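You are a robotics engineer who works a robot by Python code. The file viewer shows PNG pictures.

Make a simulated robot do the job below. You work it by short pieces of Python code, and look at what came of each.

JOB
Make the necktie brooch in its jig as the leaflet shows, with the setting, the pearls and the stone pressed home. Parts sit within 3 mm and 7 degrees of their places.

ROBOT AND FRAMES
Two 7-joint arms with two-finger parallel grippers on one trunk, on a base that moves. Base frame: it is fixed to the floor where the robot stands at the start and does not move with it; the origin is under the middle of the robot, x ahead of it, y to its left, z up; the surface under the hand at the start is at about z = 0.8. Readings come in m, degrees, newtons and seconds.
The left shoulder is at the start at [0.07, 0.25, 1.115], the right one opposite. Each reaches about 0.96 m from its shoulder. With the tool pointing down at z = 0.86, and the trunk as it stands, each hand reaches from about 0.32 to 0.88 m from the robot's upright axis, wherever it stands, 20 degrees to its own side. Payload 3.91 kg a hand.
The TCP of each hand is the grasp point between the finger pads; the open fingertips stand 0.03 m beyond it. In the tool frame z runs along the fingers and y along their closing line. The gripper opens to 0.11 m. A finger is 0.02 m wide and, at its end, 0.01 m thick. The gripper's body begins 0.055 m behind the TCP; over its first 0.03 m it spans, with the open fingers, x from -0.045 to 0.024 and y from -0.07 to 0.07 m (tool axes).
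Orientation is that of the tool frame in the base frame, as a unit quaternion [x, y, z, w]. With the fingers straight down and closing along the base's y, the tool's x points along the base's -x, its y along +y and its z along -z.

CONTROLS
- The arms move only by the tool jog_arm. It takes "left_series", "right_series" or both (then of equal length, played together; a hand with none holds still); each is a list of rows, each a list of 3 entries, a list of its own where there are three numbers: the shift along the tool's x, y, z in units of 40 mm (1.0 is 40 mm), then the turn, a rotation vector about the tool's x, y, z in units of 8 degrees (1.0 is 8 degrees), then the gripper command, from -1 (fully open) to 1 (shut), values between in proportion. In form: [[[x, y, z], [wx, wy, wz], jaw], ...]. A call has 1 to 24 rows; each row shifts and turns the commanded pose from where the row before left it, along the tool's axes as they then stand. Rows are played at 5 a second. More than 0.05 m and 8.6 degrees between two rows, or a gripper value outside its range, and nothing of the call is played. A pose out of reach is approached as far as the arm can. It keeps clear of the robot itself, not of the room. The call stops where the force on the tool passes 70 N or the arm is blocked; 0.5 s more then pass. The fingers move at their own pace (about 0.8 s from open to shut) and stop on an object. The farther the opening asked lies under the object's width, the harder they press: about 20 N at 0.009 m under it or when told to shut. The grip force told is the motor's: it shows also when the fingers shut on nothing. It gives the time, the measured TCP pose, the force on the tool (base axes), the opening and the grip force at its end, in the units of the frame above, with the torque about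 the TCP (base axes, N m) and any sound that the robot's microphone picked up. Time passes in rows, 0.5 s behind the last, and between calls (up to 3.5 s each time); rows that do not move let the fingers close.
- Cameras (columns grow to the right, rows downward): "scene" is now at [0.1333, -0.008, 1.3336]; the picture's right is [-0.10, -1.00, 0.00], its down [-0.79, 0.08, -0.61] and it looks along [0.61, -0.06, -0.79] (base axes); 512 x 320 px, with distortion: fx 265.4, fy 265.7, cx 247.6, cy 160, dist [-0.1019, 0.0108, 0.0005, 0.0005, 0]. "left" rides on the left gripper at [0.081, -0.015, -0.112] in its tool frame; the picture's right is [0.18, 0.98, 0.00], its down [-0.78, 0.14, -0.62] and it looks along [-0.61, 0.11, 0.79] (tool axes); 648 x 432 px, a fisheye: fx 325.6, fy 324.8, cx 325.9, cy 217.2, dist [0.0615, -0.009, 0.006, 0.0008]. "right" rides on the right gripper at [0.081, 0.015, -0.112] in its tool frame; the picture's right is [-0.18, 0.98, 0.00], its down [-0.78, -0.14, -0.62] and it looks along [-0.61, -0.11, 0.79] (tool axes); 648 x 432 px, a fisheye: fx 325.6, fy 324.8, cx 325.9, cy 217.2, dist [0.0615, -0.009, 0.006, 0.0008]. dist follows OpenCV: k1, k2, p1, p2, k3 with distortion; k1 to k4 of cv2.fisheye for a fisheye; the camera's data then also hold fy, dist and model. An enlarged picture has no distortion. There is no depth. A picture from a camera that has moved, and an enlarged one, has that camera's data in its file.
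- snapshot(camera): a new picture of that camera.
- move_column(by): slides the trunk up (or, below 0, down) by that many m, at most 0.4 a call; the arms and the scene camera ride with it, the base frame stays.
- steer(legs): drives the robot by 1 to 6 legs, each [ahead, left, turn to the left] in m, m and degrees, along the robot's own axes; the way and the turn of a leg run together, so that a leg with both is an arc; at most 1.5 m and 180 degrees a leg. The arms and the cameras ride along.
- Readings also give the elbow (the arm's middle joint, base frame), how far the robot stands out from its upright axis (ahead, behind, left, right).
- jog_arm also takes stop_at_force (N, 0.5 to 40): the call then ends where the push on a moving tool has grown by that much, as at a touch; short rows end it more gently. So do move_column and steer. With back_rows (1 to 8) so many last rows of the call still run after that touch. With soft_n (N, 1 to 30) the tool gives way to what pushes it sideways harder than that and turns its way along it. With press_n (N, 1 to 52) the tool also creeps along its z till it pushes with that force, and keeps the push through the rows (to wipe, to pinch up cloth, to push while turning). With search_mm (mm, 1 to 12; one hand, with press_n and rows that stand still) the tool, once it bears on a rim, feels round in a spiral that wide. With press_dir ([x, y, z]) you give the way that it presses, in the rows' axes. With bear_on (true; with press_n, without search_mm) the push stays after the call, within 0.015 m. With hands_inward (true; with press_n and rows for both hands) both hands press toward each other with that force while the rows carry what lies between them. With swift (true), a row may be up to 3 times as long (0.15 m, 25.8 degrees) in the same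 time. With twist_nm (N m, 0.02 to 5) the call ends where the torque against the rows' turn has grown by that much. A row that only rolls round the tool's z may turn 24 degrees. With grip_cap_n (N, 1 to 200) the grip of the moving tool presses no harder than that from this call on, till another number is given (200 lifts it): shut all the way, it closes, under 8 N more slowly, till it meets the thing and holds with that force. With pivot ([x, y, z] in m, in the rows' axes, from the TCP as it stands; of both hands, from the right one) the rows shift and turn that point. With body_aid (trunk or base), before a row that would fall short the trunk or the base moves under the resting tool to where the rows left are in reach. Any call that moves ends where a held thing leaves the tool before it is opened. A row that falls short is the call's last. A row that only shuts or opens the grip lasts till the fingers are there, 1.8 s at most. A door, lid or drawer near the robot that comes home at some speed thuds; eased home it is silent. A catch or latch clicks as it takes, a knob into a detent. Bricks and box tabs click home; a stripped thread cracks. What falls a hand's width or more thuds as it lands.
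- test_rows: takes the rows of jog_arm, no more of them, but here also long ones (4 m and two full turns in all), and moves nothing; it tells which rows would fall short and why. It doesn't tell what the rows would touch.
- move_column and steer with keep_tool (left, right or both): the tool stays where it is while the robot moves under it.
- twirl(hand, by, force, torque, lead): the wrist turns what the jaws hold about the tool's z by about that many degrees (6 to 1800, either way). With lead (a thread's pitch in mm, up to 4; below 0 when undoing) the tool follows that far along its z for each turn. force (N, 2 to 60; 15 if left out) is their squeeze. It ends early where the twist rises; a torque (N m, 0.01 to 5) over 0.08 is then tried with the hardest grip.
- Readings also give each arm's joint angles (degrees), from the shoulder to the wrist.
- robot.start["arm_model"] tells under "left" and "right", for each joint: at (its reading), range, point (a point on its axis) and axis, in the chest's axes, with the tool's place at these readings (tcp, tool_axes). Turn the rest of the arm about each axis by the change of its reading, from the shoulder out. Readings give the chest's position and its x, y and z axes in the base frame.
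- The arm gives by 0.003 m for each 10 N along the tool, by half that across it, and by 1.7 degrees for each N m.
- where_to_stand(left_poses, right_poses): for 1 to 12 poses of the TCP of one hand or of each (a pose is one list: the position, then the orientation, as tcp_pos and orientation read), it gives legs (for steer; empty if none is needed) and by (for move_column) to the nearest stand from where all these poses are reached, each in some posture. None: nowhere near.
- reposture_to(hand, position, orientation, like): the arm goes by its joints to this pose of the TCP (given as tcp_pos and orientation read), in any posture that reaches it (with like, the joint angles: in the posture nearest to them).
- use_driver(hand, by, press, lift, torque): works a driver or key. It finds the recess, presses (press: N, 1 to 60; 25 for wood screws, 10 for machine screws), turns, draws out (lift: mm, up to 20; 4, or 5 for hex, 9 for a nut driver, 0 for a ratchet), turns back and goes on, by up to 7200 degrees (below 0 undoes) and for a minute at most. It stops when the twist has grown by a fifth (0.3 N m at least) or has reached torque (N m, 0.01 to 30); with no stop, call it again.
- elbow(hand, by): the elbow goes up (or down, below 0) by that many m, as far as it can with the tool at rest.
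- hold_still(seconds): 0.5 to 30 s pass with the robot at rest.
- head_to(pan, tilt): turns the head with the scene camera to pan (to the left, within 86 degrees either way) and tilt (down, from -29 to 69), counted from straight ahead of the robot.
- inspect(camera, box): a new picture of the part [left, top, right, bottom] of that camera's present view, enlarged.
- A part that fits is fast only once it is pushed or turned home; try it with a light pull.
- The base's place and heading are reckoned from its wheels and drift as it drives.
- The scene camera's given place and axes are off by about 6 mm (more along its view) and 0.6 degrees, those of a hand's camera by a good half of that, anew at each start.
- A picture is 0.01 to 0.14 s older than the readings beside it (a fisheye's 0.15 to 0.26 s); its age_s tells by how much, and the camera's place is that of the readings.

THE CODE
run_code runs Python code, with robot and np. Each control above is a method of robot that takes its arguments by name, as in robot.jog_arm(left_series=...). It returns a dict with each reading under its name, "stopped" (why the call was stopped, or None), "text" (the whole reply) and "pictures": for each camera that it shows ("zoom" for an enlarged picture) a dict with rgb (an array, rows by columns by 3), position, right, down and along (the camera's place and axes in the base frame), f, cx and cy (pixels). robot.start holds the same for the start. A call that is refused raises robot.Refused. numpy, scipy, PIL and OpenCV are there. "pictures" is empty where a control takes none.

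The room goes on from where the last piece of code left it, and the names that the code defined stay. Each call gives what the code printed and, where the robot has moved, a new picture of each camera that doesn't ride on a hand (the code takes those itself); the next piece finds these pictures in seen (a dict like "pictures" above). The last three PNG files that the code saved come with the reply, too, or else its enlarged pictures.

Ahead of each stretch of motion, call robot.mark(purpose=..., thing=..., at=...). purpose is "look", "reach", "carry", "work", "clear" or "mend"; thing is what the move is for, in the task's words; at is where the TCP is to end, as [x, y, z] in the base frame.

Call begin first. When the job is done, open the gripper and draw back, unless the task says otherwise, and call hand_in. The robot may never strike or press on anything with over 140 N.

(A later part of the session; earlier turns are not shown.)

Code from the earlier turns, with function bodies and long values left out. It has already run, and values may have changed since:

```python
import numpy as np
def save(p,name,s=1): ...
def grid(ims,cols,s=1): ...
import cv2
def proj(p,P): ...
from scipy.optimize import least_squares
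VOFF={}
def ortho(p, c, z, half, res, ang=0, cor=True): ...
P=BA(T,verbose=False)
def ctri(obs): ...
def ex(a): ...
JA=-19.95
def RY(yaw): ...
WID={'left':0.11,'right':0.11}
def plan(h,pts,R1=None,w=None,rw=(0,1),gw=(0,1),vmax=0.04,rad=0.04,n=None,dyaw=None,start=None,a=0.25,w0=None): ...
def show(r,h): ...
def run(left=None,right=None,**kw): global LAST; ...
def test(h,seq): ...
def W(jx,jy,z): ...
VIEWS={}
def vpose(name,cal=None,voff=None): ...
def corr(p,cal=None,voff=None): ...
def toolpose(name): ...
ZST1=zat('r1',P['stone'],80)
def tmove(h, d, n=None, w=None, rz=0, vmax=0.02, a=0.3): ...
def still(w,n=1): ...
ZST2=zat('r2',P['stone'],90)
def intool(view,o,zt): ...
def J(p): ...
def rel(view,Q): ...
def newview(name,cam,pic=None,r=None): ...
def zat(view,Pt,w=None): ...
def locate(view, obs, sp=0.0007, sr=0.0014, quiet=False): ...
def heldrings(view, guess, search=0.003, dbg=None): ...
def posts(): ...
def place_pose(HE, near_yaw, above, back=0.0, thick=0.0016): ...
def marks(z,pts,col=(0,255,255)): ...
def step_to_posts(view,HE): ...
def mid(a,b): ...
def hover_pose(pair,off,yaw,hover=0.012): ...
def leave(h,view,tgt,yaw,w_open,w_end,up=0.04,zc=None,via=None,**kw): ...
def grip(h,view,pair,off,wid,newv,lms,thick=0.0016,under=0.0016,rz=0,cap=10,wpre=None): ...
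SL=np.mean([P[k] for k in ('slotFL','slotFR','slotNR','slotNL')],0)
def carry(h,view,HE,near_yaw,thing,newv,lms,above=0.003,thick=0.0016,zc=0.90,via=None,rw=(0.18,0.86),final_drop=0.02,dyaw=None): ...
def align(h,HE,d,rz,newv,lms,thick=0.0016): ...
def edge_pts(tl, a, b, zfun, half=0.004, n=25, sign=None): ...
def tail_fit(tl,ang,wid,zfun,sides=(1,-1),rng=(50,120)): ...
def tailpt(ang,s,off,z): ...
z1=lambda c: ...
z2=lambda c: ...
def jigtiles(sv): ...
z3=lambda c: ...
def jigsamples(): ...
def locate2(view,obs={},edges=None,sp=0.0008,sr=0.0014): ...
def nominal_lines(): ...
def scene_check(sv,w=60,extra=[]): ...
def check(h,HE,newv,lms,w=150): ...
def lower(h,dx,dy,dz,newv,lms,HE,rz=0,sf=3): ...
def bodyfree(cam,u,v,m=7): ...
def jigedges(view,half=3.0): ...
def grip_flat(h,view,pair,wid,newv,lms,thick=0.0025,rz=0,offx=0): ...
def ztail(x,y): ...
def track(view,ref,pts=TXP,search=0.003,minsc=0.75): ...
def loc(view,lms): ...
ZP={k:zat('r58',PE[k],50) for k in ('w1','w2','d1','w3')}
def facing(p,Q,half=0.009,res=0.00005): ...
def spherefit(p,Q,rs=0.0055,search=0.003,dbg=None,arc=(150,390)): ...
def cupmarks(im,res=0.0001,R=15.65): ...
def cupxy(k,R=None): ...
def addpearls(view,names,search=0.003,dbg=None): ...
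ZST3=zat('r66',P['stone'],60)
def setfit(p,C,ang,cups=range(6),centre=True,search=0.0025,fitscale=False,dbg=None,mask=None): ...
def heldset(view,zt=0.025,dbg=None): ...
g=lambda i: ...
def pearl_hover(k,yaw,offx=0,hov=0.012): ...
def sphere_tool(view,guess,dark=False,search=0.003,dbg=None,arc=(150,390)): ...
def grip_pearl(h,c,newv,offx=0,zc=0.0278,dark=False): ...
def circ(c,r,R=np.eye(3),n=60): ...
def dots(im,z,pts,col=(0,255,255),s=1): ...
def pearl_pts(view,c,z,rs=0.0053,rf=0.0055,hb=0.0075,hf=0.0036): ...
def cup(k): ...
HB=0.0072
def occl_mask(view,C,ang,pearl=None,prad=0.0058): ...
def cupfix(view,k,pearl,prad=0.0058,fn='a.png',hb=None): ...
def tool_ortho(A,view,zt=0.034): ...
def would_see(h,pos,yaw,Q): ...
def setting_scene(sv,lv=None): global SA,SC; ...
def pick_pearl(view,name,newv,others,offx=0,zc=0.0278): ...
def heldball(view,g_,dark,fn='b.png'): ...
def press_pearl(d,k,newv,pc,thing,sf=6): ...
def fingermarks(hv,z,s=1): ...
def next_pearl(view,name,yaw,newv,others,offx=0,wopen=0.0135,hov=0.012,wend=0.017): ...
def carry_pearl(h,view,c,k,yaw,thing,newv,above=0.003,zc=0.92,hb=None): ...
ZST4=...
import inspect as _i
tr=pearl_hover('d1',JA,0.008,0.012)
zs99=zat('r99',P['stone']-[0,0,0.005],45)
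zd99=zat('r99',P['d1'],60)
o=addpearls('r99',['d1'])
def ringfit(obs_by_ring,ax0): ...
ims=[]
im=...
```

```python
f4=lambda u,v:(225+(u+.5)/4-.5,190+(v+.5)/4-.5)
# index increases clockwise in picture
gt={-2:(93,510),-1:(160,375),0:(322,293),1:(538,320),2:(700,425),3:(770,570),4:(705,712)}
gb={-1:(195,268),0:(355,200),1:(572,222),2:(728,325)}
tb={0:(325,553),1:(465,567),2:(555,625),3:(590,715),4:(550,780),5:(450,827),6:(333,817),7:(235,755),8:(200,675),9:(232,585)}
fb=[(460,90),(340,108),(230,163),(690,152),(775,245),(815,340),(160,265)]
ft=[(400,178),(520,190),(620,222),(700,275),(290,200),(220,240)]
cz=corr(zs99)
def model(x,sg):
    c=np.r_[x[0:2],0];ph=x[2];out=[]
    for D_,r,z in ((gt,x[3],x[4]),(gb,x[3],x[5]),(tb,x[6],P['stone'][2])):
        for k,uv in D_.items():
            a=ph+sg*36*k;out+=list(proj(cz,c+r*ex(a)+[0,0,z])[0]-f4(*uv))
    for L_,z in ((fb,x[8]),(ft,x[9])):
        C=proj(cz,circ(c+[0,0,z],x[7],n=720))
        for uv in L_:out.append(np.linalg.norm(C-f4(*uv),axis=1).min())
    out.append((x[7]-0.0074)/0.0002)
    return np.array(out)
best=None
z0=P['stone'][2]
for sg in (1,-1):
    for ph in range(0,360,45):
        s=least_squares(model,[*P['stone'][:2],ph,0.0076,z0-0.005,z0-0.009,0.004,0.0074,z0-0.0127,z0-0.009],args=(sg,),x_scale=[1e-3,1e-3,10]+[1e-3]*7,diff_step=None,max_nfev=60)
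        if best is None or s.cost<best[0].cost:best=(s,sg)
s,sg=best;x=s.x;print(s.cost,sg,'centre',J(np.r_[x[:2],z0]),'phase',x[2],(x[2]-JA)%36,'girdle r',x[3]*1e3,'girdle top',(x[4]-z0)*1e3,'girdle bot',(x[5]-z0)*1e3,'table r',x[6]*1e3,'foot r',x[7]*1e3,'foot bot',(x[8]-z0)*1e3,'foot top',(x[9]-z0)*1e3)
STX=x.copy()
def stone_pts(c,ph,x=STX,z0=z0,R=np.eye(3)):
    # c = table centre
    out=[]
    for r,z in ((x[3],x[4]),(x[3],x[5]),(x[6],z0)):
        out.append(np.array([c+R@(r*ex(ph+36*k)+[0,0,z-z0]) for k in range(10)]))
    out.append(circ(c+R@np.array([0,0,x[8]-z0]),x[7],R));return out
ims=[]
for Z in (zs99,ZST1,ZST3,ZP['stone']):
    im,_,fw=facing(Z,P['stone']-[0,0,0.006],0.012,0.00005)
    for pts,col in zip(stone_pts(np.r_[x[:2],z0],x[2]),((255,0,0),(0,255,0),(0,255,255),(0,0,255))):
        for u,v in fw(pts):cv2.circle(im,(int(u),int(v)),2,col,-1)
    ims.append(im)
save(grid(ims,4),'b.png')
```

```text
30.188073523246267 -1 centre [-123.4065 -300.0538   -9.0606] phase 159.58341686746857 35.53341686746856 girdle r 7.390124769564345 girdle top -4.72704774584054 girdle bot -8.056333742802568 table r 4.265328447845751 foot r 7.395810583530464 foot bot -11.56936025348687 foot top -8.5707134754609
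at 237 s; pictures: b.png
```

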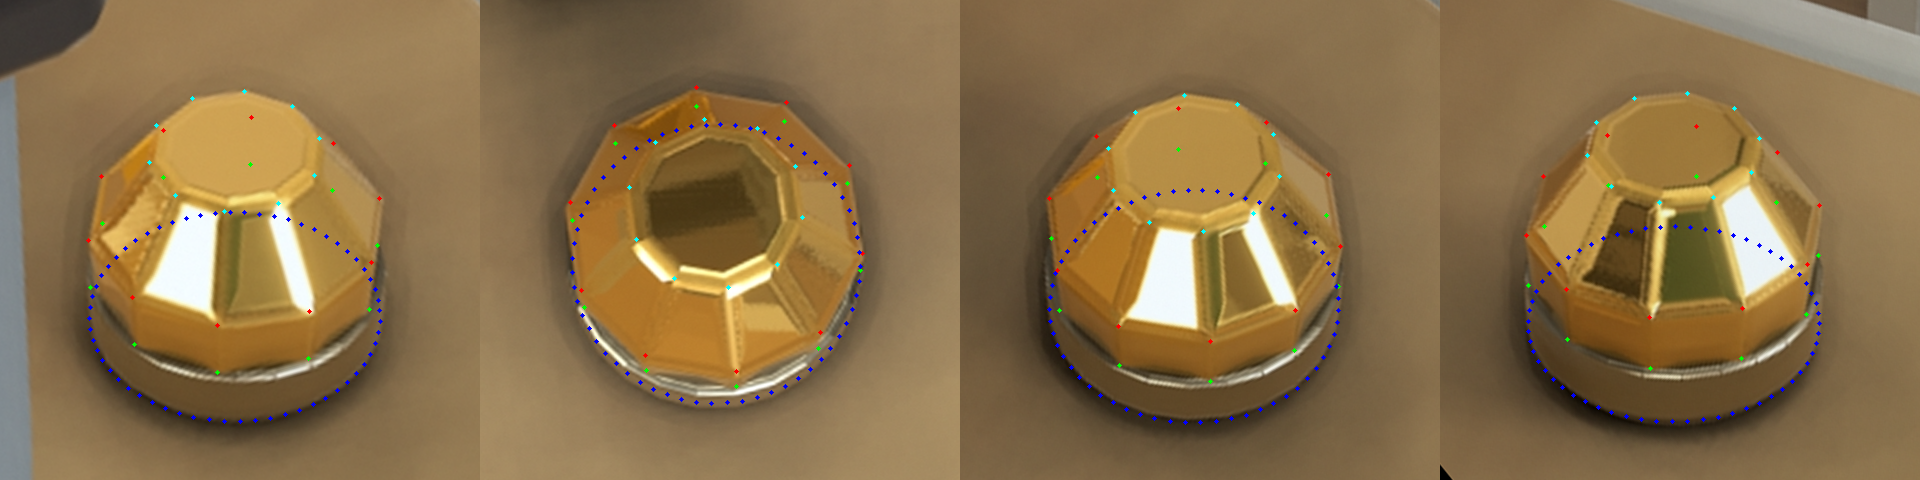

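```python
PATCH={}
def addpatch(name,view,Q,half=0.016,res=0.0001,w=None):
    z=zat(view,Q,w or 90)
    if z is None:print(name,'not in view');return None
    im,m,back=ortho(z,Q,Q[2],half,res,JA);PATCH[name]=(np.array(Q),im,half,res,w or 90);P[name]=np.array(Q);return im
def findpatch(view,name,search=0.003):
    Q,T,half,res,w=PATCH[name];z=zat(view,Q,w*1.15)
    if z is None:return None
    im,m,back=ortho(z,Q,Q[2],half+search,res,JA)
    g=lambda a:(lambda b:cv2.GaussianBlur(b,(0,0),1.5)-cv2.GaussianBlur(b,(0,0),8))(a.astype(np.float32))
    S=cv2.matchTemplate(g(im),g(T),cv2.TM_CCOEFF_NORMED);r,c=np.unravel_index(S.argmax(),S.shape)
    if not(0<r<S.shape[0]-1 and 0<c<S.shape[1]-1) or S.max()<0.5:print(name,'no match',S.max());return None
    sub=lambda a,b,c_:0.5*(a-c_)/(a-2*b+c_)
    X=back(c+sub(*S[r,c-1:c+2])+(T.shape[1]-1)/2,r+sub(*S[r-1:r+2,c])+(T.shape[0]-1)/2)
    print(name,'score %.2f'%S.max(),((X-Q)*1000).round(2));return (z,*proj(corr(z),X)[0])
pic=VIEWS['r99']['pic'];cp=corr(pic)
BZ=SL[2]-0.0218
im,m,back=ortho(pic,W(-150,-190,BZ),BZ,(0.11,0.17),0.0003,JA)
save(im,'a.png');print(J(back(0,0)),J(back(im.shape[1]-1,im.shape[0]-1)))
```

```text
[-40.2 -20.2 -21.8] [-259.8 -359.8  -21.8]
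at 237 s; pictures: a.png
```

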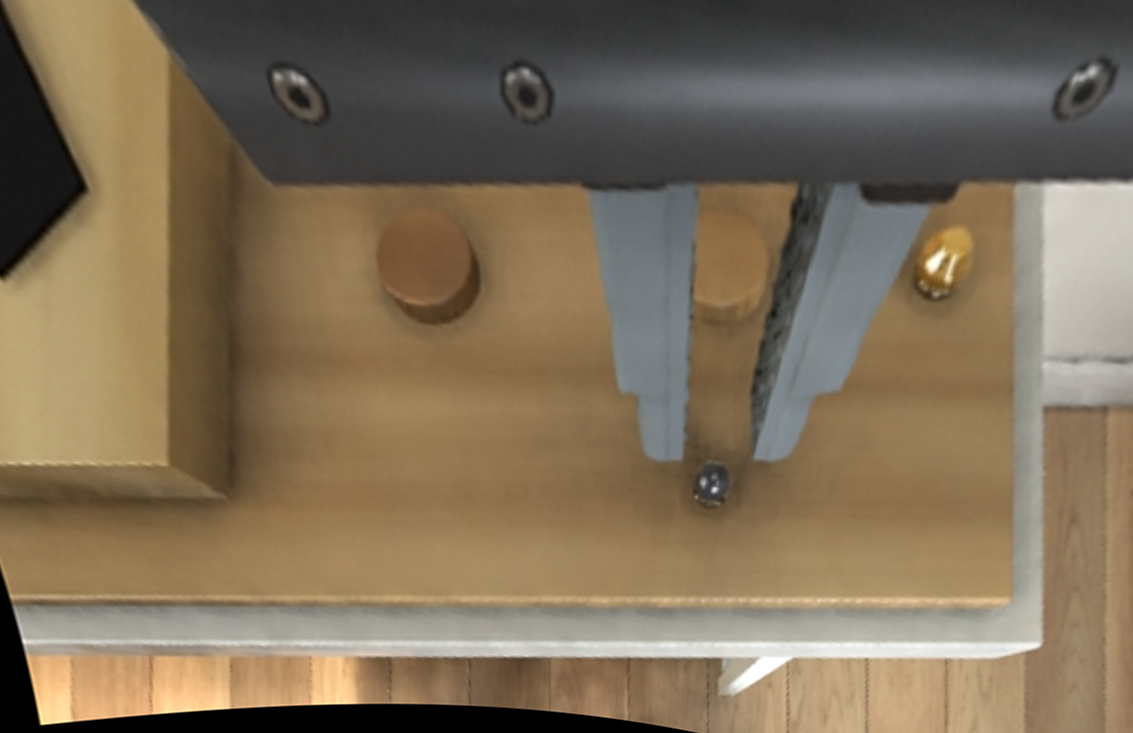

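```python
def onz(Xb,z):
    c=cp['position'];return c+(Xb-c)*(z-c[2])/(Xb[2]-c[2])
ims=[addpatch('bc','r99',back(1012,598),0.008,w=60),addpatch('pk','r99',onz(back(425,257),BZ+0.0073),0.017,w=90),addpatch('jc','r99',onz(back(168,465),SL[2]),0.008,w=60)]
print([J(P[k]).round(1) for k in ('bc','pk','jc')])
d=rel('r99',P['d1']);dz=d[2]-0.028
robot.mark(purpose='reach',thing='dark pearl',at=(pearl_hover('d1',JA,0.008,-0.002)).tolist())
run(right=tmove('right',[d[0]-0.008,d[1],dz*0.3],n=1)+tmove('right',[0,0,dz*0.7],n=2))
newview('r100','right');o=addpearls('r100',['d1'])
for k in ('bc','pk','jc'):
    q=findpatch('r100',k)
    if q:o[k]=q
locate('r100',o,sp=0.001);print(rel('r100',P['d1'])*1000)
save(grid([cv2.resize(i,(324,324)) for i in ims]+[cv2.resize(o['d1'][0]['rgb'],(324,324))],4),'a.png');save(o['d1'][0]['rgb'],'b.png')
```

```text
[array([-219.6, -323.8,  -21.8]), array([-123.7, -150.9,  -14.5]), array([-190.4,  -90.4,    0. ])]
right t 237.4 pos [ 0.3581 -0.2224  0.8436] yaw -19.92 tilt [ 0.21 -0.15] F [0.1, 0.2, 0.0] w 0.0166 g 0.1 stop None q [59.3, 57.7, -90.3, 135.2, -120.9, 83.7, -80.7]
   > right joints allow a turn about the tool's z of: [280.0, -100.0]
bc score 0.80 [-0.63  2.97  0.  ]
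pk no match 0.5487593
jc score 0.92 [-2.99 -1.66  0.  ]
locate r100 [ 0.5  -0.41  3.01] [-0.05  0.02  0.01] res mm {'d1': 0.21, 'bc': 0.15, 'jc': 0.06}
[ 8.1064  0.4264 30.2577]
at 237 s; pictures: scene, a.png, b.png
```

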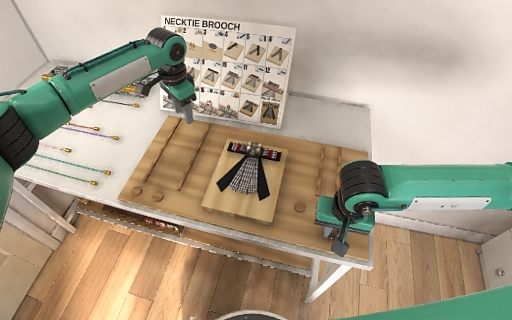

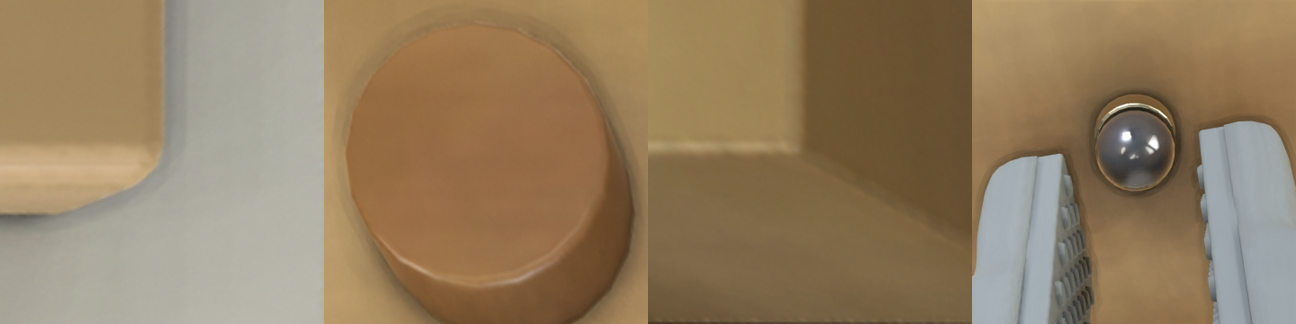

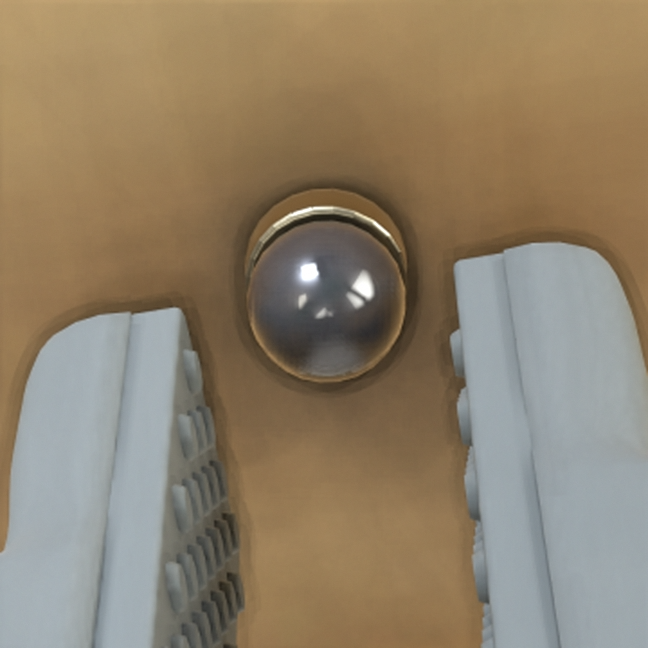

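```python
VO=VOFF['r100'].copy()
newview('r101','right');VOFF['r101']=VO;o=addpearls('r101',['d1'])
for k in ('bc','pk','jc'):
    q=findpatch('r101',k)
    if q:o[k]=q
locate('r101',o,sp=0.003);print(rel('r101',P['d1'])*1000)
locate2('r101',o,sp=0.003);print(rel('r101',P['d1'])*1000)
print(VIEWS['r101']['pos'],VIEWS['r100']['pos'],VIEWS['r99']['pos'])
for v in ('r95','r96','r99','r101'):print(v,J(toolpose(v)[0]),VOFF[v][:3]*1000)
print(spherefit(o['d1'][0],P['d1'],rs=0.0051)[1])
```

```text
bc score 0.84 [-0.13  0.1   0.  ]
pk score 0.63 [-0.2  -0.04  0.  ]
jc score 0.83 [-0.03  0.01  0.  ]
locate r101 [ 0.49 -0.43  3.  ] [-0.04 -0.01  0.02] res mm {'d1': 0.23, 'bc': 0.11, 'pk': 0.08, 'jc': 0.05}
[ 8.1492  0.3976 30.2665]
locate2 r101 [ 0.5  -0.42  2.97] [-0.05 -0.01  0.03]  (0, -1) n9 med0.00 mad0.04 {'d1': 0.24, 'bc': 0.09, 'pk': 0.08, 'jc': 0.02}
[ 8.174   0.4046 30.2495]
[ 0.2864 -0.1799  0.9552] [ 0.2864 -0.1799  0.9552] [ 0.2868 -0.1802  0.9691]
r95 [-187.809  -305.3346   29.4549] [ 0.0928 -0.4705  0.9722]
r96 [-188.2032 -306.0807   14.086 ] [ 0.2333 -0.4132  0.0779]
r99 [-178.435  -233.0287   28.3315] [ 0.965  -0.408   1.8026]
r101 [-179.3833 -233.1286   15.5812] [ 0.4999 -0.4153  2.9671]
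0.005281925789977585
at 237 s; pictures: 1773_zoom.png, 1774_zoom.png, 1775_zoom.png
```

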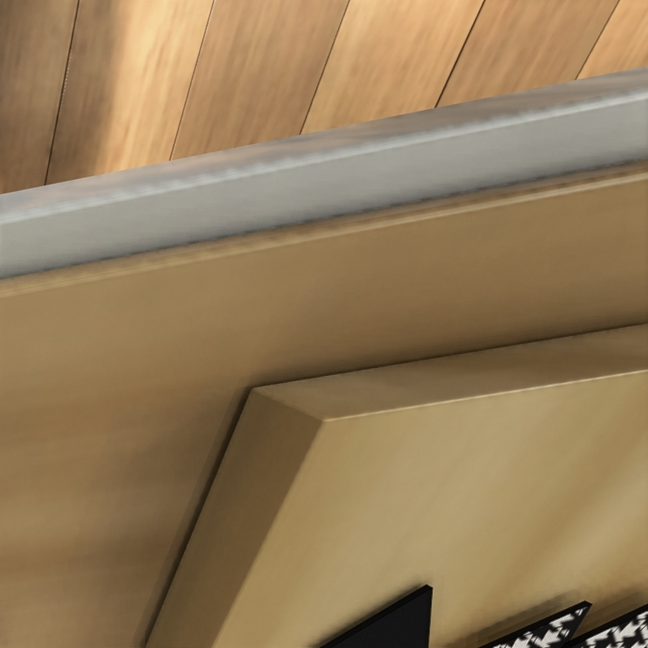

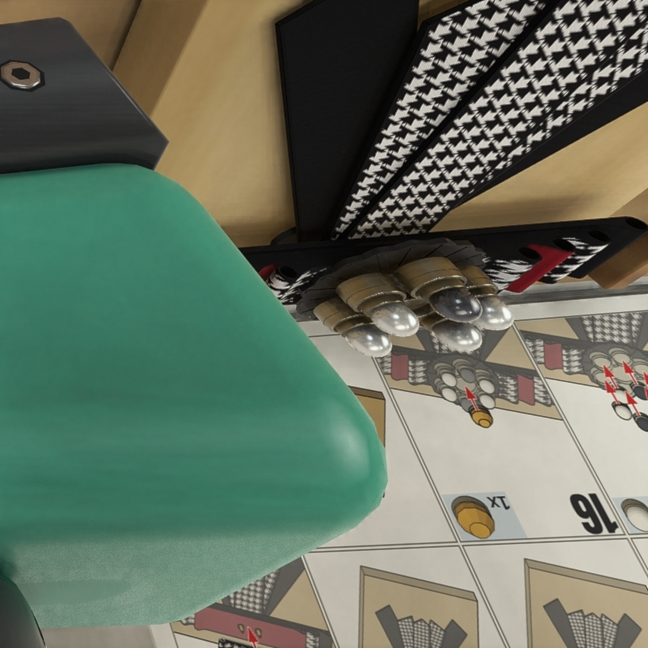

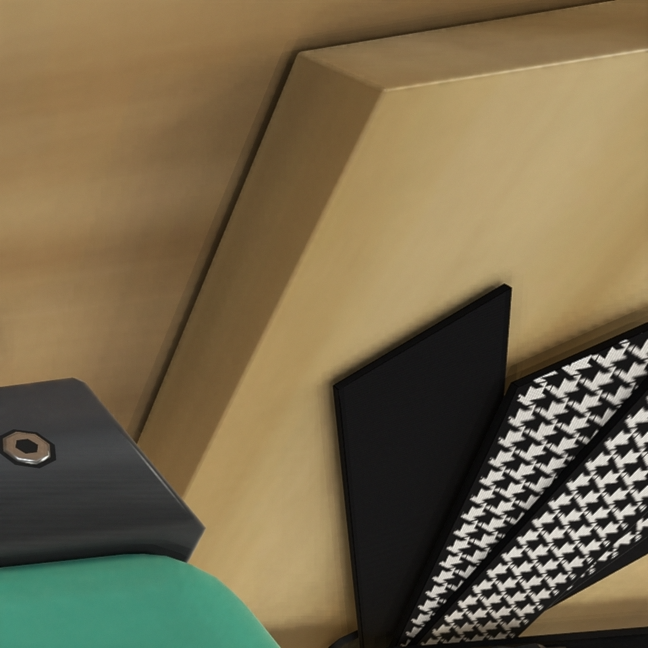

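```python
def loc_board(v,prev=None):
    newview(v,'right')
    if prev:VOFF[v]=VOFF[prev].copy()
    o=addpearls(v,['d1'])
    for k in ('bc','pk','jc'):
        q=findpatch(v,k,0.004)
        if q:o[k]=q
    locate(v,o,sp=0.003);m=rel(v,P['d1']);c=intool(v,o['d1'],m[2]);print(m*1000,c*1000);return c,o
c=intool('r101',o['d1'],0.03025);print(c*1000)
run(right=tmove('right',[c[0]-0.008,c[1],0.0027],n=1))
c,o=loc_board('r102','r101')
if 0.0074<c[0]<0.0085 and 0.0265<c[2]<0.0287:
    run(right=still(0.0,1),grip_cap_n=25)
    c,o=loc_board('r103','r102')
save(o['d1'][0]['rgb'],'b.png')
```

```text
[ 7.9196  0.307  30.25  ]
right t 238.0 pos [ 0.3576 -0.2216  0.8397] yaw -19.92 tilt [ 0.21 -0.15] F [0.3, 0.2, 0.4] w 0.0166 g 0.0 stop None q [58.9, 57.7, -90.5, 134.9, -121.4, 83.3, -80.9]
   > right joints allow a turn about the tool's z of: [280.0, -100.0]
bc score 0.81 [-0.05 -1.4   0.  ]
pk no match 0.47312972
jc score 0.89 [2.16 2.03 0.  ]
locate r102 [ 0.63 -0.52  0.67] [-0.06  0.04  0.05] res mm {'d1': 0.24, 'bc': 0.18, 'jc': 0.04}
[ 7.9788  1.139  24.2445] [ 7.7489  1.0114 24.2445]
at 238 s; pictures: scene, b.png
```

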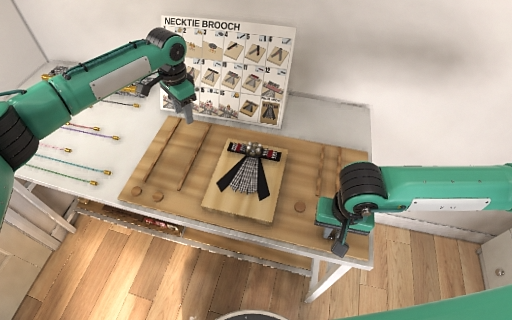

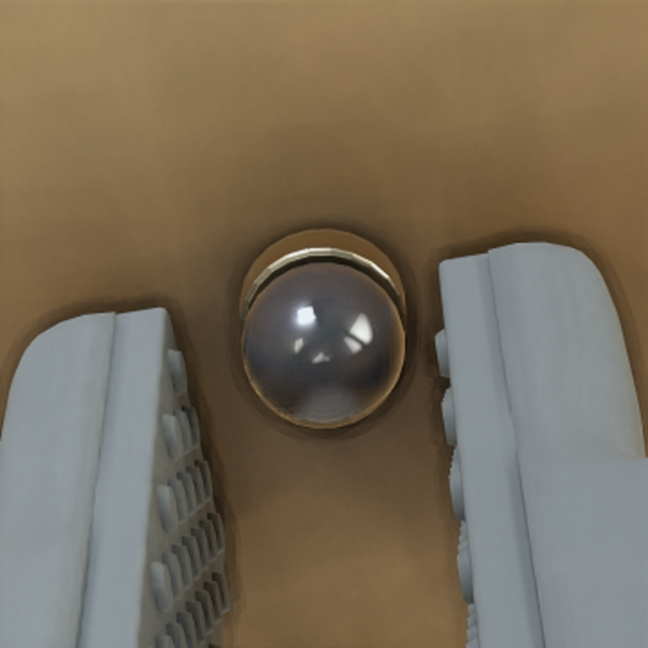

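```python
print(VIEWS['r102']['pic'].get('age_s'),o['d1'][0].get('age_s'))
LAST=robot.hold_still(seconds=0.5);show(LAST,'right')
c,o=loc_board('r103','r102')
save(o['d1'][0]['rgb'],'b.png')
```

```text
0.21 0.21
right t 238.5 pos [ 0.3577 -0.2216  0.8398] yaw -19.92 tilt [ 0.21 -0.15] F [-0.4, -0.5, 0.5] w 0.0166 g 0.1 stop None q [58.9, 57.7, -90.5, 134.9, -121.4, 83.3, -80.9]
bc score 0.79 [-0.04 -0.67  0.  ]
pk no match 0.4810943
jc score 0.88 [1.13 1.16 0.  ]
locate r103 [ 0.63 -0.64 -0.6 ] [-0.06  0.04  0.05] res mm {'d1': 0.23, 'bc': 0.17, 'jc': 0.04}
[ 8.108   1.1504 23.0756] [ 7.8779  1.03   23.0756]
at 239 s; pictures: scene, b.png
```

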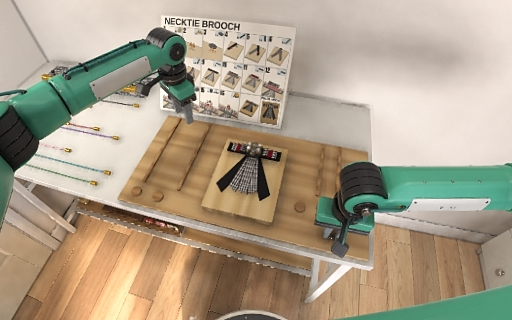

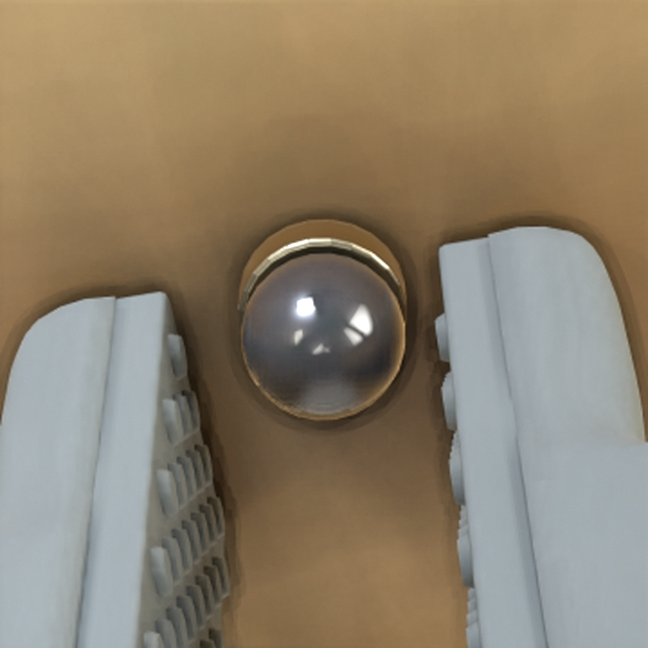

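```python
robot.mark(purpose='reach',thing='dark pearl',at=(pearl_hover('d1',JA,0.008,-0.003)).tolist())
run(right=tmove('right',[0.0,0.0010,-0.004],n=1)+still(WID['right'],2))
c,o=loc_board('r104','r103')
if 0.0074<c[0]<0.0085 and 0.0262<c[2]<0.0287:
    run(right=still(0.0,1),grip_cap_n=25)
    c,o=loc_board('r105','r104')
save(o['d1'][0]['rgb'],'b.png')
```

```text
right t 239.2 pos [ 0.3581 -0.2222  0.8447] yaw -19.81 tilt [ 0.43 -0.19] F [0.3, -0.7, -0.5] w 0.0166 g 0.0 stop None q [59.3, 57.6, -90.2, 135.3, -120.8, 83.8, -80.7]
   > right joints allow a turn about the tool's z of: [280.0, -100.0]
bc score 0.83 [ 0.6  -0.08  0.  ]
pk score 0.58 [0.82 0.42 0.  ]
jc score 0.85 [0.62 0.6  0.  ]
locate r104 [ 0.07 -0.9  -1.03] [-0.02  0.02 -0.02] res mm {'d1': 0.26, 'bc': 0.11, 'pk': 0.04, 'jc': 0.06}
[ 8.265   0.4514 27.5438] [ 7.9986  0.3352 27.5438]
right t 239.8 pos [ 0.3581 -0.2227  0.8449] yaw -19.81 tilt [ 0.19 -0.27] F [0.3, 0.1, 0.8] w 0.0097 g 19.9 stop None q [59.3, 57.7, -90.2, 135.3, -120.7, 83.7, -80.8]
   > right joints allow a turn about the tool's z of: [280.0, -100.0]
bc score 0.83 [-0.25 -0.24  0.  ]
pk score 0.62 [-0.62 -0.53  0.  ]
jc score 0.83 [-0.65 -0.78  0.  ]
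locate r105 [ 0.36 -0.25 -0.7 ] [-0.02  0.03 -0.05] res mm {'d1': 0.42, 'bc': 0.14, 'pk': 0.06, 'jc': 0.07}
[ 8.3024  0.3512 27.9876] [ 7.8877  0.1424 27.9876]
at 240 s; pictures: scene, b.png
```

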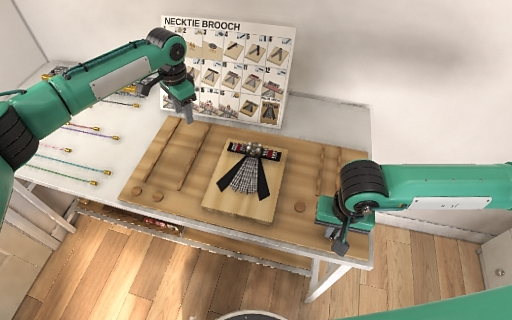

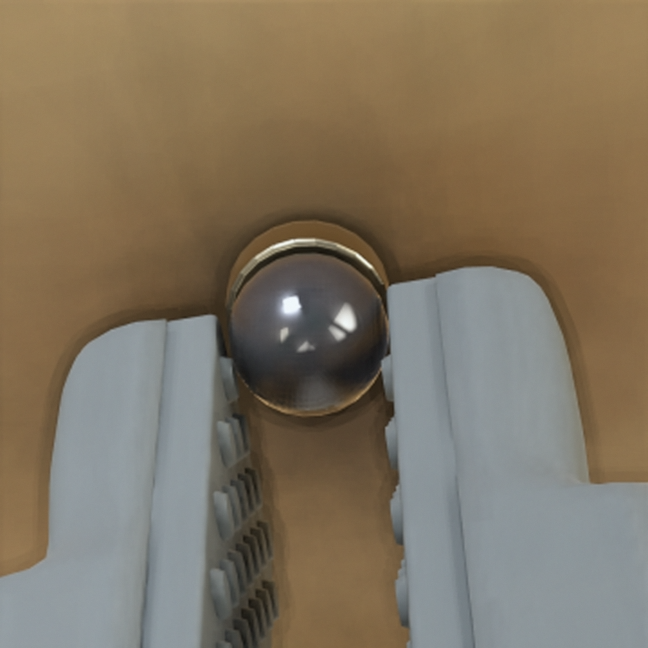

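```python
PC=np.array([0.0079,0,0.028])
SC=W(-0.55,0.35,SL[2]+0.02775);SA=-20.4
R=RY(JA);tgt=cup(0)-R@(PC+[0,0,HB])+[0,0,0.007]
robot.mark(purpose='carry',thing='dark pearl',at=(tgt-[0,0,0.009]).tolist())
s=toolpose('r105')
rows=plan('right',[np.r_[s[0][:2],0.92],np.r_[tgt[:2],0.924],tgt+[0,0,0.008]],JA,start=s,vmax=0.034,rad=0.028,rw=(0.2,0.85))
rows+=tmove('right',[0,0,0.005],n=1)+tmove('right',[0,0,0.003],n=1)+still(0.0,2)
print(len(rows),robot.test_rows(right_series=rows)['text'])
run(right=rows);newview('r106','right');locate2('r106');PC=heldball('r106',PC,True);d,ob=cupfix('r106',0,PC)
```

```text
20 every row is in reach
right t 243.9 pos [ 0.6279 -0.07    0.9021] yaw -19.81 tilt [0.02 0.11] F [-1.2, -0.1, 1.3] w 0.0097 g 19.7 stop None q [74.4, 23.1, -83.8, 86.0, -104.5, 88.6, -97.9]
   > right joints allow a turn about the tool's z of: [280.0, -70.0]
locate2 r106 [ 0.38  0.62 -0.18] [0.06 0.02 0.05]  (1, 0) n19 med0.01 mad0.01 (0, 1) n11 med-0.00 mad0.01 (0, -1) n17 med-0.00 mad0.04 {}
ball in hand [ 7.85  0.   28.  ]
setting [-0.72  0.3  27.75] yaw -20.64 scale 0.0075 step [-1.24 -2.7   7.82]
at 244 s; pictures: scene, b.png, a.png
```

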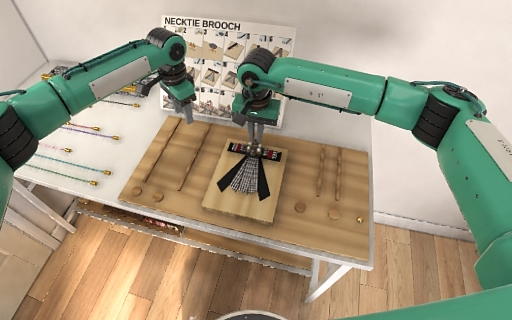

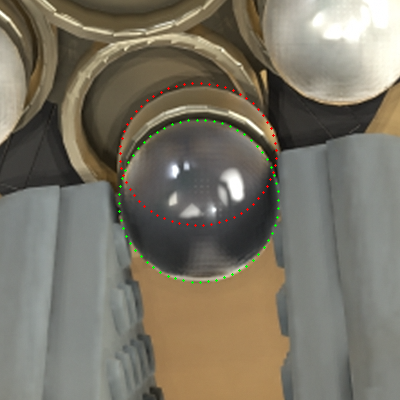

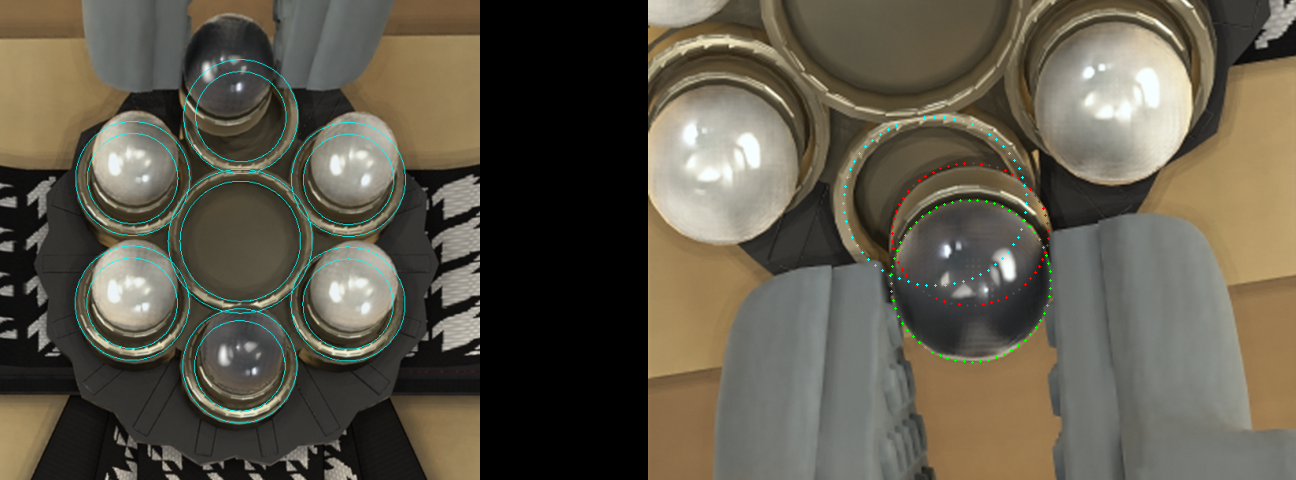

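```python
def leftball(lv,rv,pc,rs=0.0052):
    newview(lv,'left');locate2(lv);p,R=toolpose(rv);Q=p+R@pc
    zl=zat(lv,Q,50);im=zl['rgb'].copy()
    for pts,col in zip(pearl_pts(rv,pc,zl,rs=0.00525,rf=0.0053,hb=0.0066,hf=0.0033)[:2],((0,255,0),(255,0,0))):dots(im,zl,pts,col)
    return im
robot.mark(purpose='carry',thing='dark pearl',at=(tgt-[0,0,0.009]).tolist())
run(right=tmove('right',[d[0],d[1],0.0018],n=1)+tmove('right',[0,0,d[2]-0.0018-0.0015],n=2)+still(0.0,2),stop_at_force=3)
newview('r107','right');locate2('r107');PC=heldball('r107',PC,True);d,ob=cupfix('r107',0,PC)
save(leftball('l107','r107',PC),'b.png')
```

```text
right t 245.1 pos [ 0.6271 -0.0731  0.8955] yaw -19.92 tilt [-0.09  0.13] F [0.3, -0.1, -1.2] w 0.0097 g 20.0 stop None q [73.9, 23.4, -84.0, 85.8, -104.8, 88.0, -98.2]
   > right joints allow a turn about the tool's z of: [290.0, -70.0]
locate2 r107 [ 0.06  0.52 -0.26] [0.04 0.02 0.08]  (1, 0) n19 med0.00 mad0.01 (0, 1) n11 med-0.00 mad0.02 (0, -1) n17 med-0.00 mad0.04 {}
ball in hand [ 7.85  0.   28.  ]
setting [-0.97  0.28 27.75] yaw -20.74 scale 0.0080 step [-0.29  0.26  1.38]
locate2 l107 [ 0.54 -0.29 -0.24] [ 0.03 -0.01  0.06]  (1, 0) n14 med-0.00 mad0.02 (0, 1) n24 med0.00 mad0.02 (0, -1) n6 med0.01 mad0.04 {}
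at 245 s; pictures: scene, a.png, b.png
```

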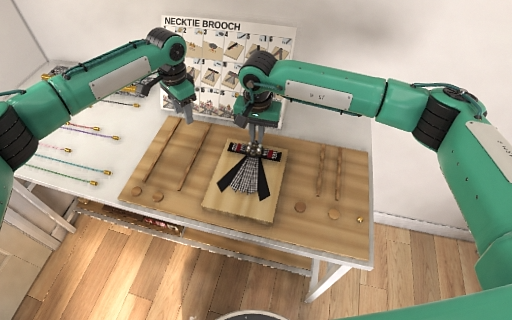

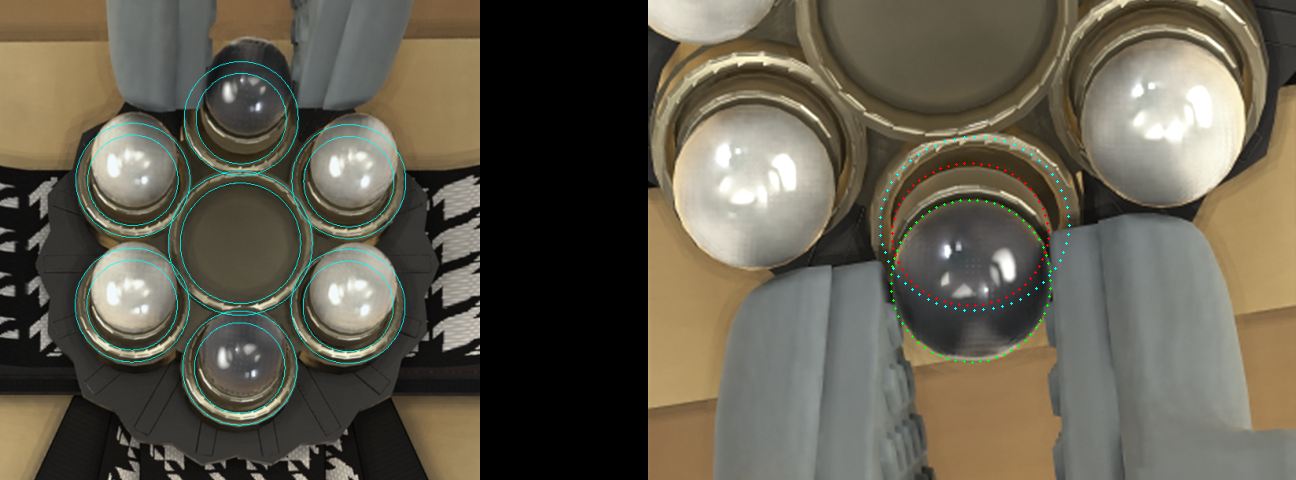

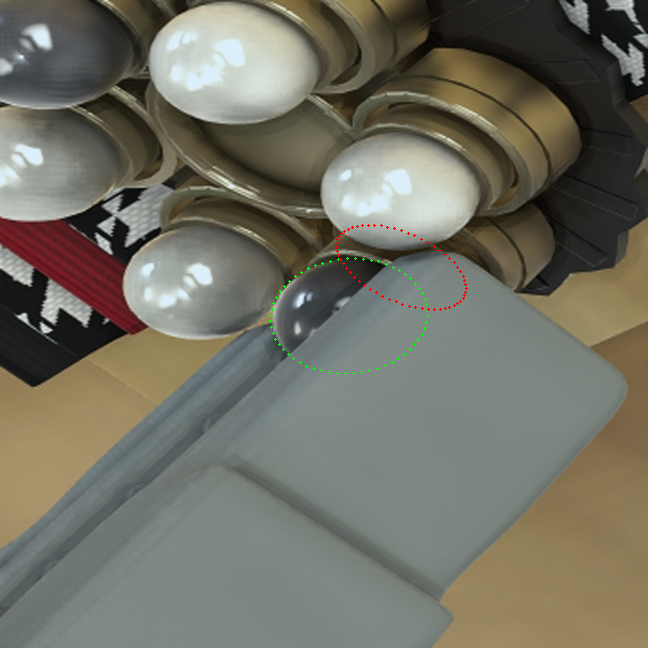

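```python
sn,d2=press_pearl(d,0,'r108',PC,'dark pearl');print(sn,d2*1000)
```

```text
right t 247.4 pos [ 0.6306 -0.0729  0.8925] yaw -19.92 tilt [0.02 0.11] F [0.2, -0.5, 0.7] w 0.0097 g 20.3 stop stopped in row 9 (right hand): the force on the tool changed by as much as was asked; the commanded pose now lies on the row's line, as far along as the tool got q [73.7, 23.2, -84.2, 85.4, -105.0, 87.7, -98.5]
   > right joints allow a turn about the tool's z of: [290.0, -70.0]
   > heard: snap
   > stopped in row 9 (right hand): the force on the tool changed by as much as was asked; the commanded pose now lies on the row's line, as far along as the tool got
locate2 r108 [-0.45  0.56 -0.74] [0.02 0.05 0.06]  (1, 0) n19 med-0.00 mad0.02 (0, 1) n11 med-0.00 mad0.01 (0, -1) n16 med-0.00 mad0.02 {}
setting [ 0.14  0.27 27.75] yaw -20.26 scale -0.0005 step [ 0.32 -0.07 -2.42]
True [ 0.3198 -0.0667 -2.4246]
at 247 s; pictures: scene, a.png
```

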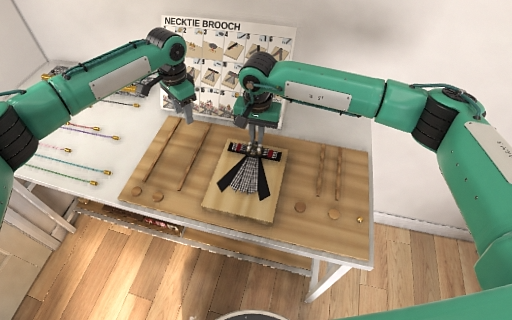

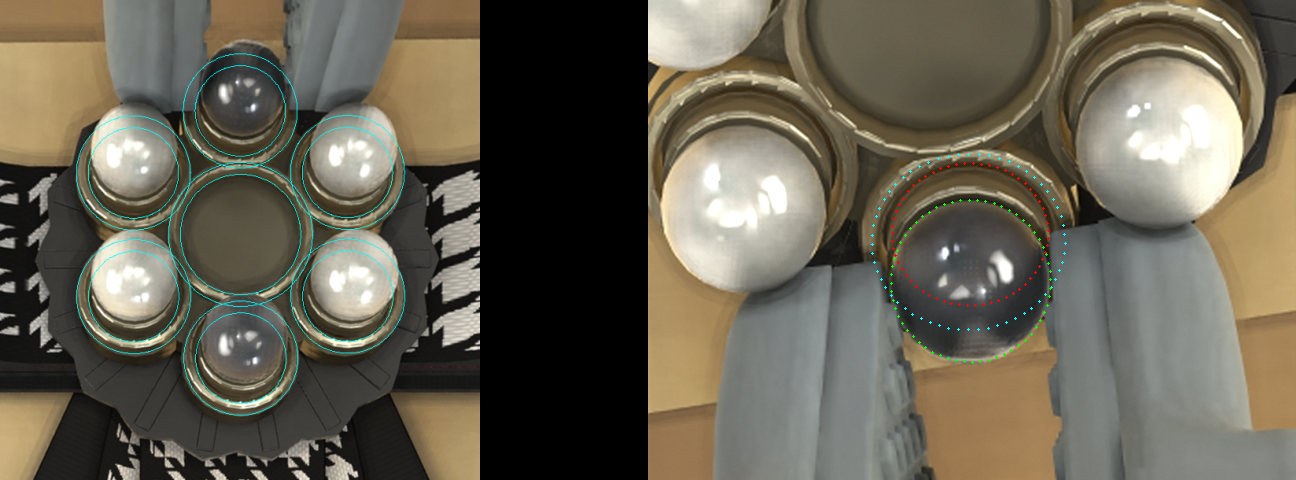

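```python
SEATED=[0,1,2,3,4,5]
Qs=W(0.14,0.27,SL[2]+0.02775)
z=zat('r108',Qs,55);im,m,back=ortho(z,Qs,Qs[2],0.0125,0.000025,JA)
n=im.shape[0];c0=(n-1)/2
im2=im.copy()
for r in (7.5,8.0,8.5,9.0):
    for a in range(0,360,15):
        cv2.circle(im2,(int(c0+r*40*np.cos(np.radians(a))),int(c0+r*40*np.sin(np.radians(a)))),1,(0,255,255),-1)
save(im2,'a.png')
```

```text
at 247 s; pictures: a.png
```

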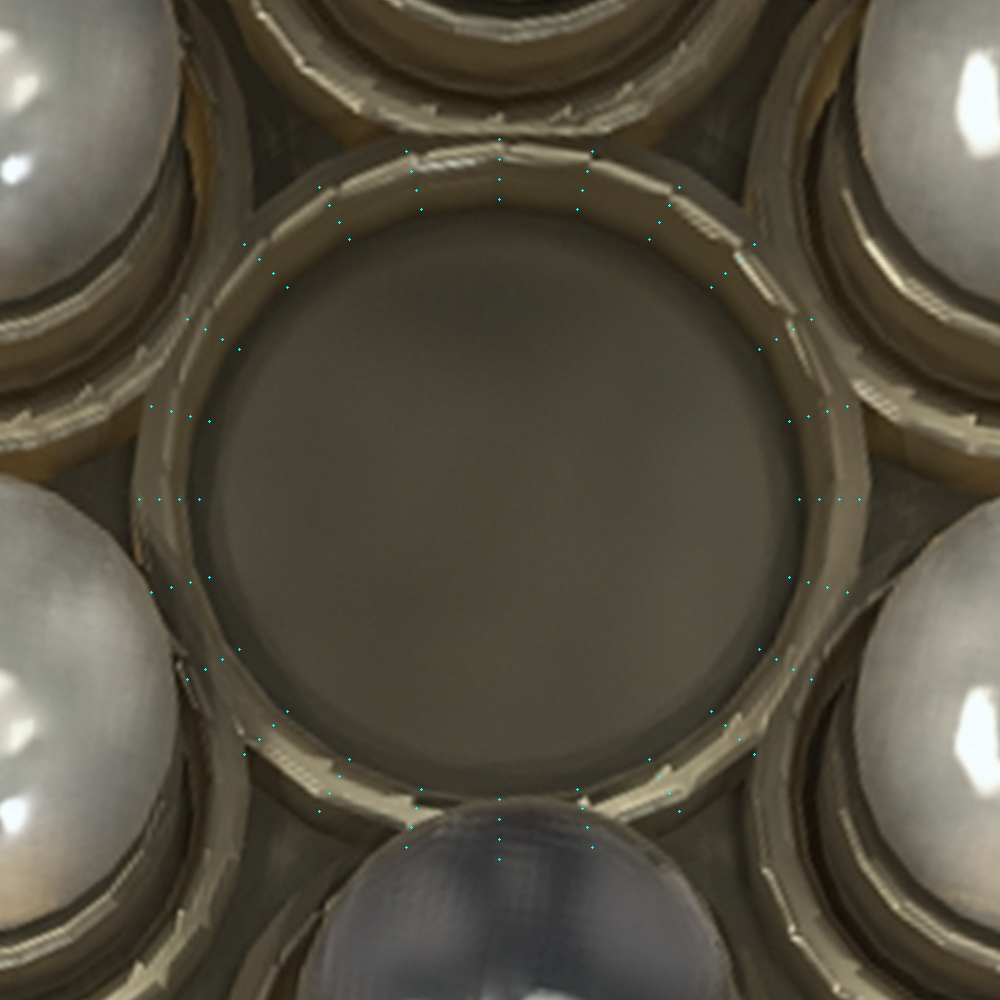

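```python
P['stone']=np.r_[STX[:2],P['stone'][2]];STPH=STX[2]
tr=P['stone']+[0,0,0.030+0.006]
robot.mark(purpose='reach',thing='stone',at=(P['stone']+[0,0,0.024]).tolist())
p,R=toolpose('r108');rows=still(0.0135,1);WID['right']=0.0135
rows+=tmove('right',[-0.0003,0,-0.004],n=1)+tmove('right',[-0.0005,0,-0.008],n=1);p=p-R[:,2]*0.012-R[:,0]*0.0008
rows+=plan('right',[p+[0,0,0.018],np.r_[tr[:2],0.912],tr],JA,w=0.024,start=(p,R),rw=(0.15,0.85),gw=(0.3,0.8),vmax=0.036,rad=0.025,a=0.2)
rows+=still(0.024,2)
print(len(rows),robot.test_rows(right_series=rows)['text'])
run(right=rows)
newview('r109','right');locate2('r109')
print(rel('r109',P['stone'])*1000)
ims=setting_scene('s109','l109');save(grid(ims+[cv2.resize(VIEWS['r109']['pic']['rgb'][:,108:540],(480,480))],4),'a.png')
z=zat('r109',P['stone']-[0,0,0.005],60);im=z['rgb'].copy()
for pts,col in zip(stone_pts(P['stone'],STPH),((255,0,0),(0,255,0),(0,255,255),(0,0,255))):dots(im,z,pts,col)
save(im,'b.png')
```

```text
19 every row is in reach
right t 251.4 pos [ 0.3853 -0.3055  0.8558] yaw -19.81 tilt [ 0.11 -0.02] F [-0.6, 0.8, 0.2] w 0.0234 g 0.0 stop None q [60.4, 70.3, -86.9, 131.6, -114.5, 78.3, -96.6]
   > right joints allow a turn about the tool's z of: [270.0, -70.0]
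locate2 r109 [ 0.12 -0.45 -0.06] [-0.    0.   -0.03]  (1, 0) n6 med-0.02 mad0.03 (0, -1) n17 med0.00 mad0.02 {}
[-1.518   2.0162 34.6256]
locate2 s109 [-4.8   4.26 -2.75] [-0.33 -0.38 -0.04]  (1, 0) n22 med-0.04 mad0.06 (-1, 0) n24 med-0.01 mad0.03 (0, 1) n32 med0.00 mad0.06 (0, -1) n33 med0.08 mad0.09 {}
scene: setting [-1.45  0.67 27.75] yaw -20.15
locate2 l109 [ 0.47 -0.3   0.02] [0.01 0.01 0.05]  (1, 0) n21 med-0.00 mad0.01 (0, 1) n23 med0.00 mad0.01 (0, -1) n8 med0.01 mad0.04 {}
left: [-0.08  0.35 27.75] yaw -20.15 tri [-0.53  0.61 27.49] [0.5714 0.5714]
ball 0 [-0.12 -0.02  5.53] [0.3 0.3]
ball 1 [ 0.   -0.24  5.39] [0.41 0.41]
ball 2 [ 0.17 -0.13  5.39] [0.45 0.45]
ball 3 [0.18 0.16 5.44] [0.6 0.6]
ball 4 [0.07 0.18 5.4 ] [0.41 0.41]
ball 5 [-0.12  0.14  5.46] [0.37 0.37]
at 251 s; pictures: scene, a.png, b.png
```

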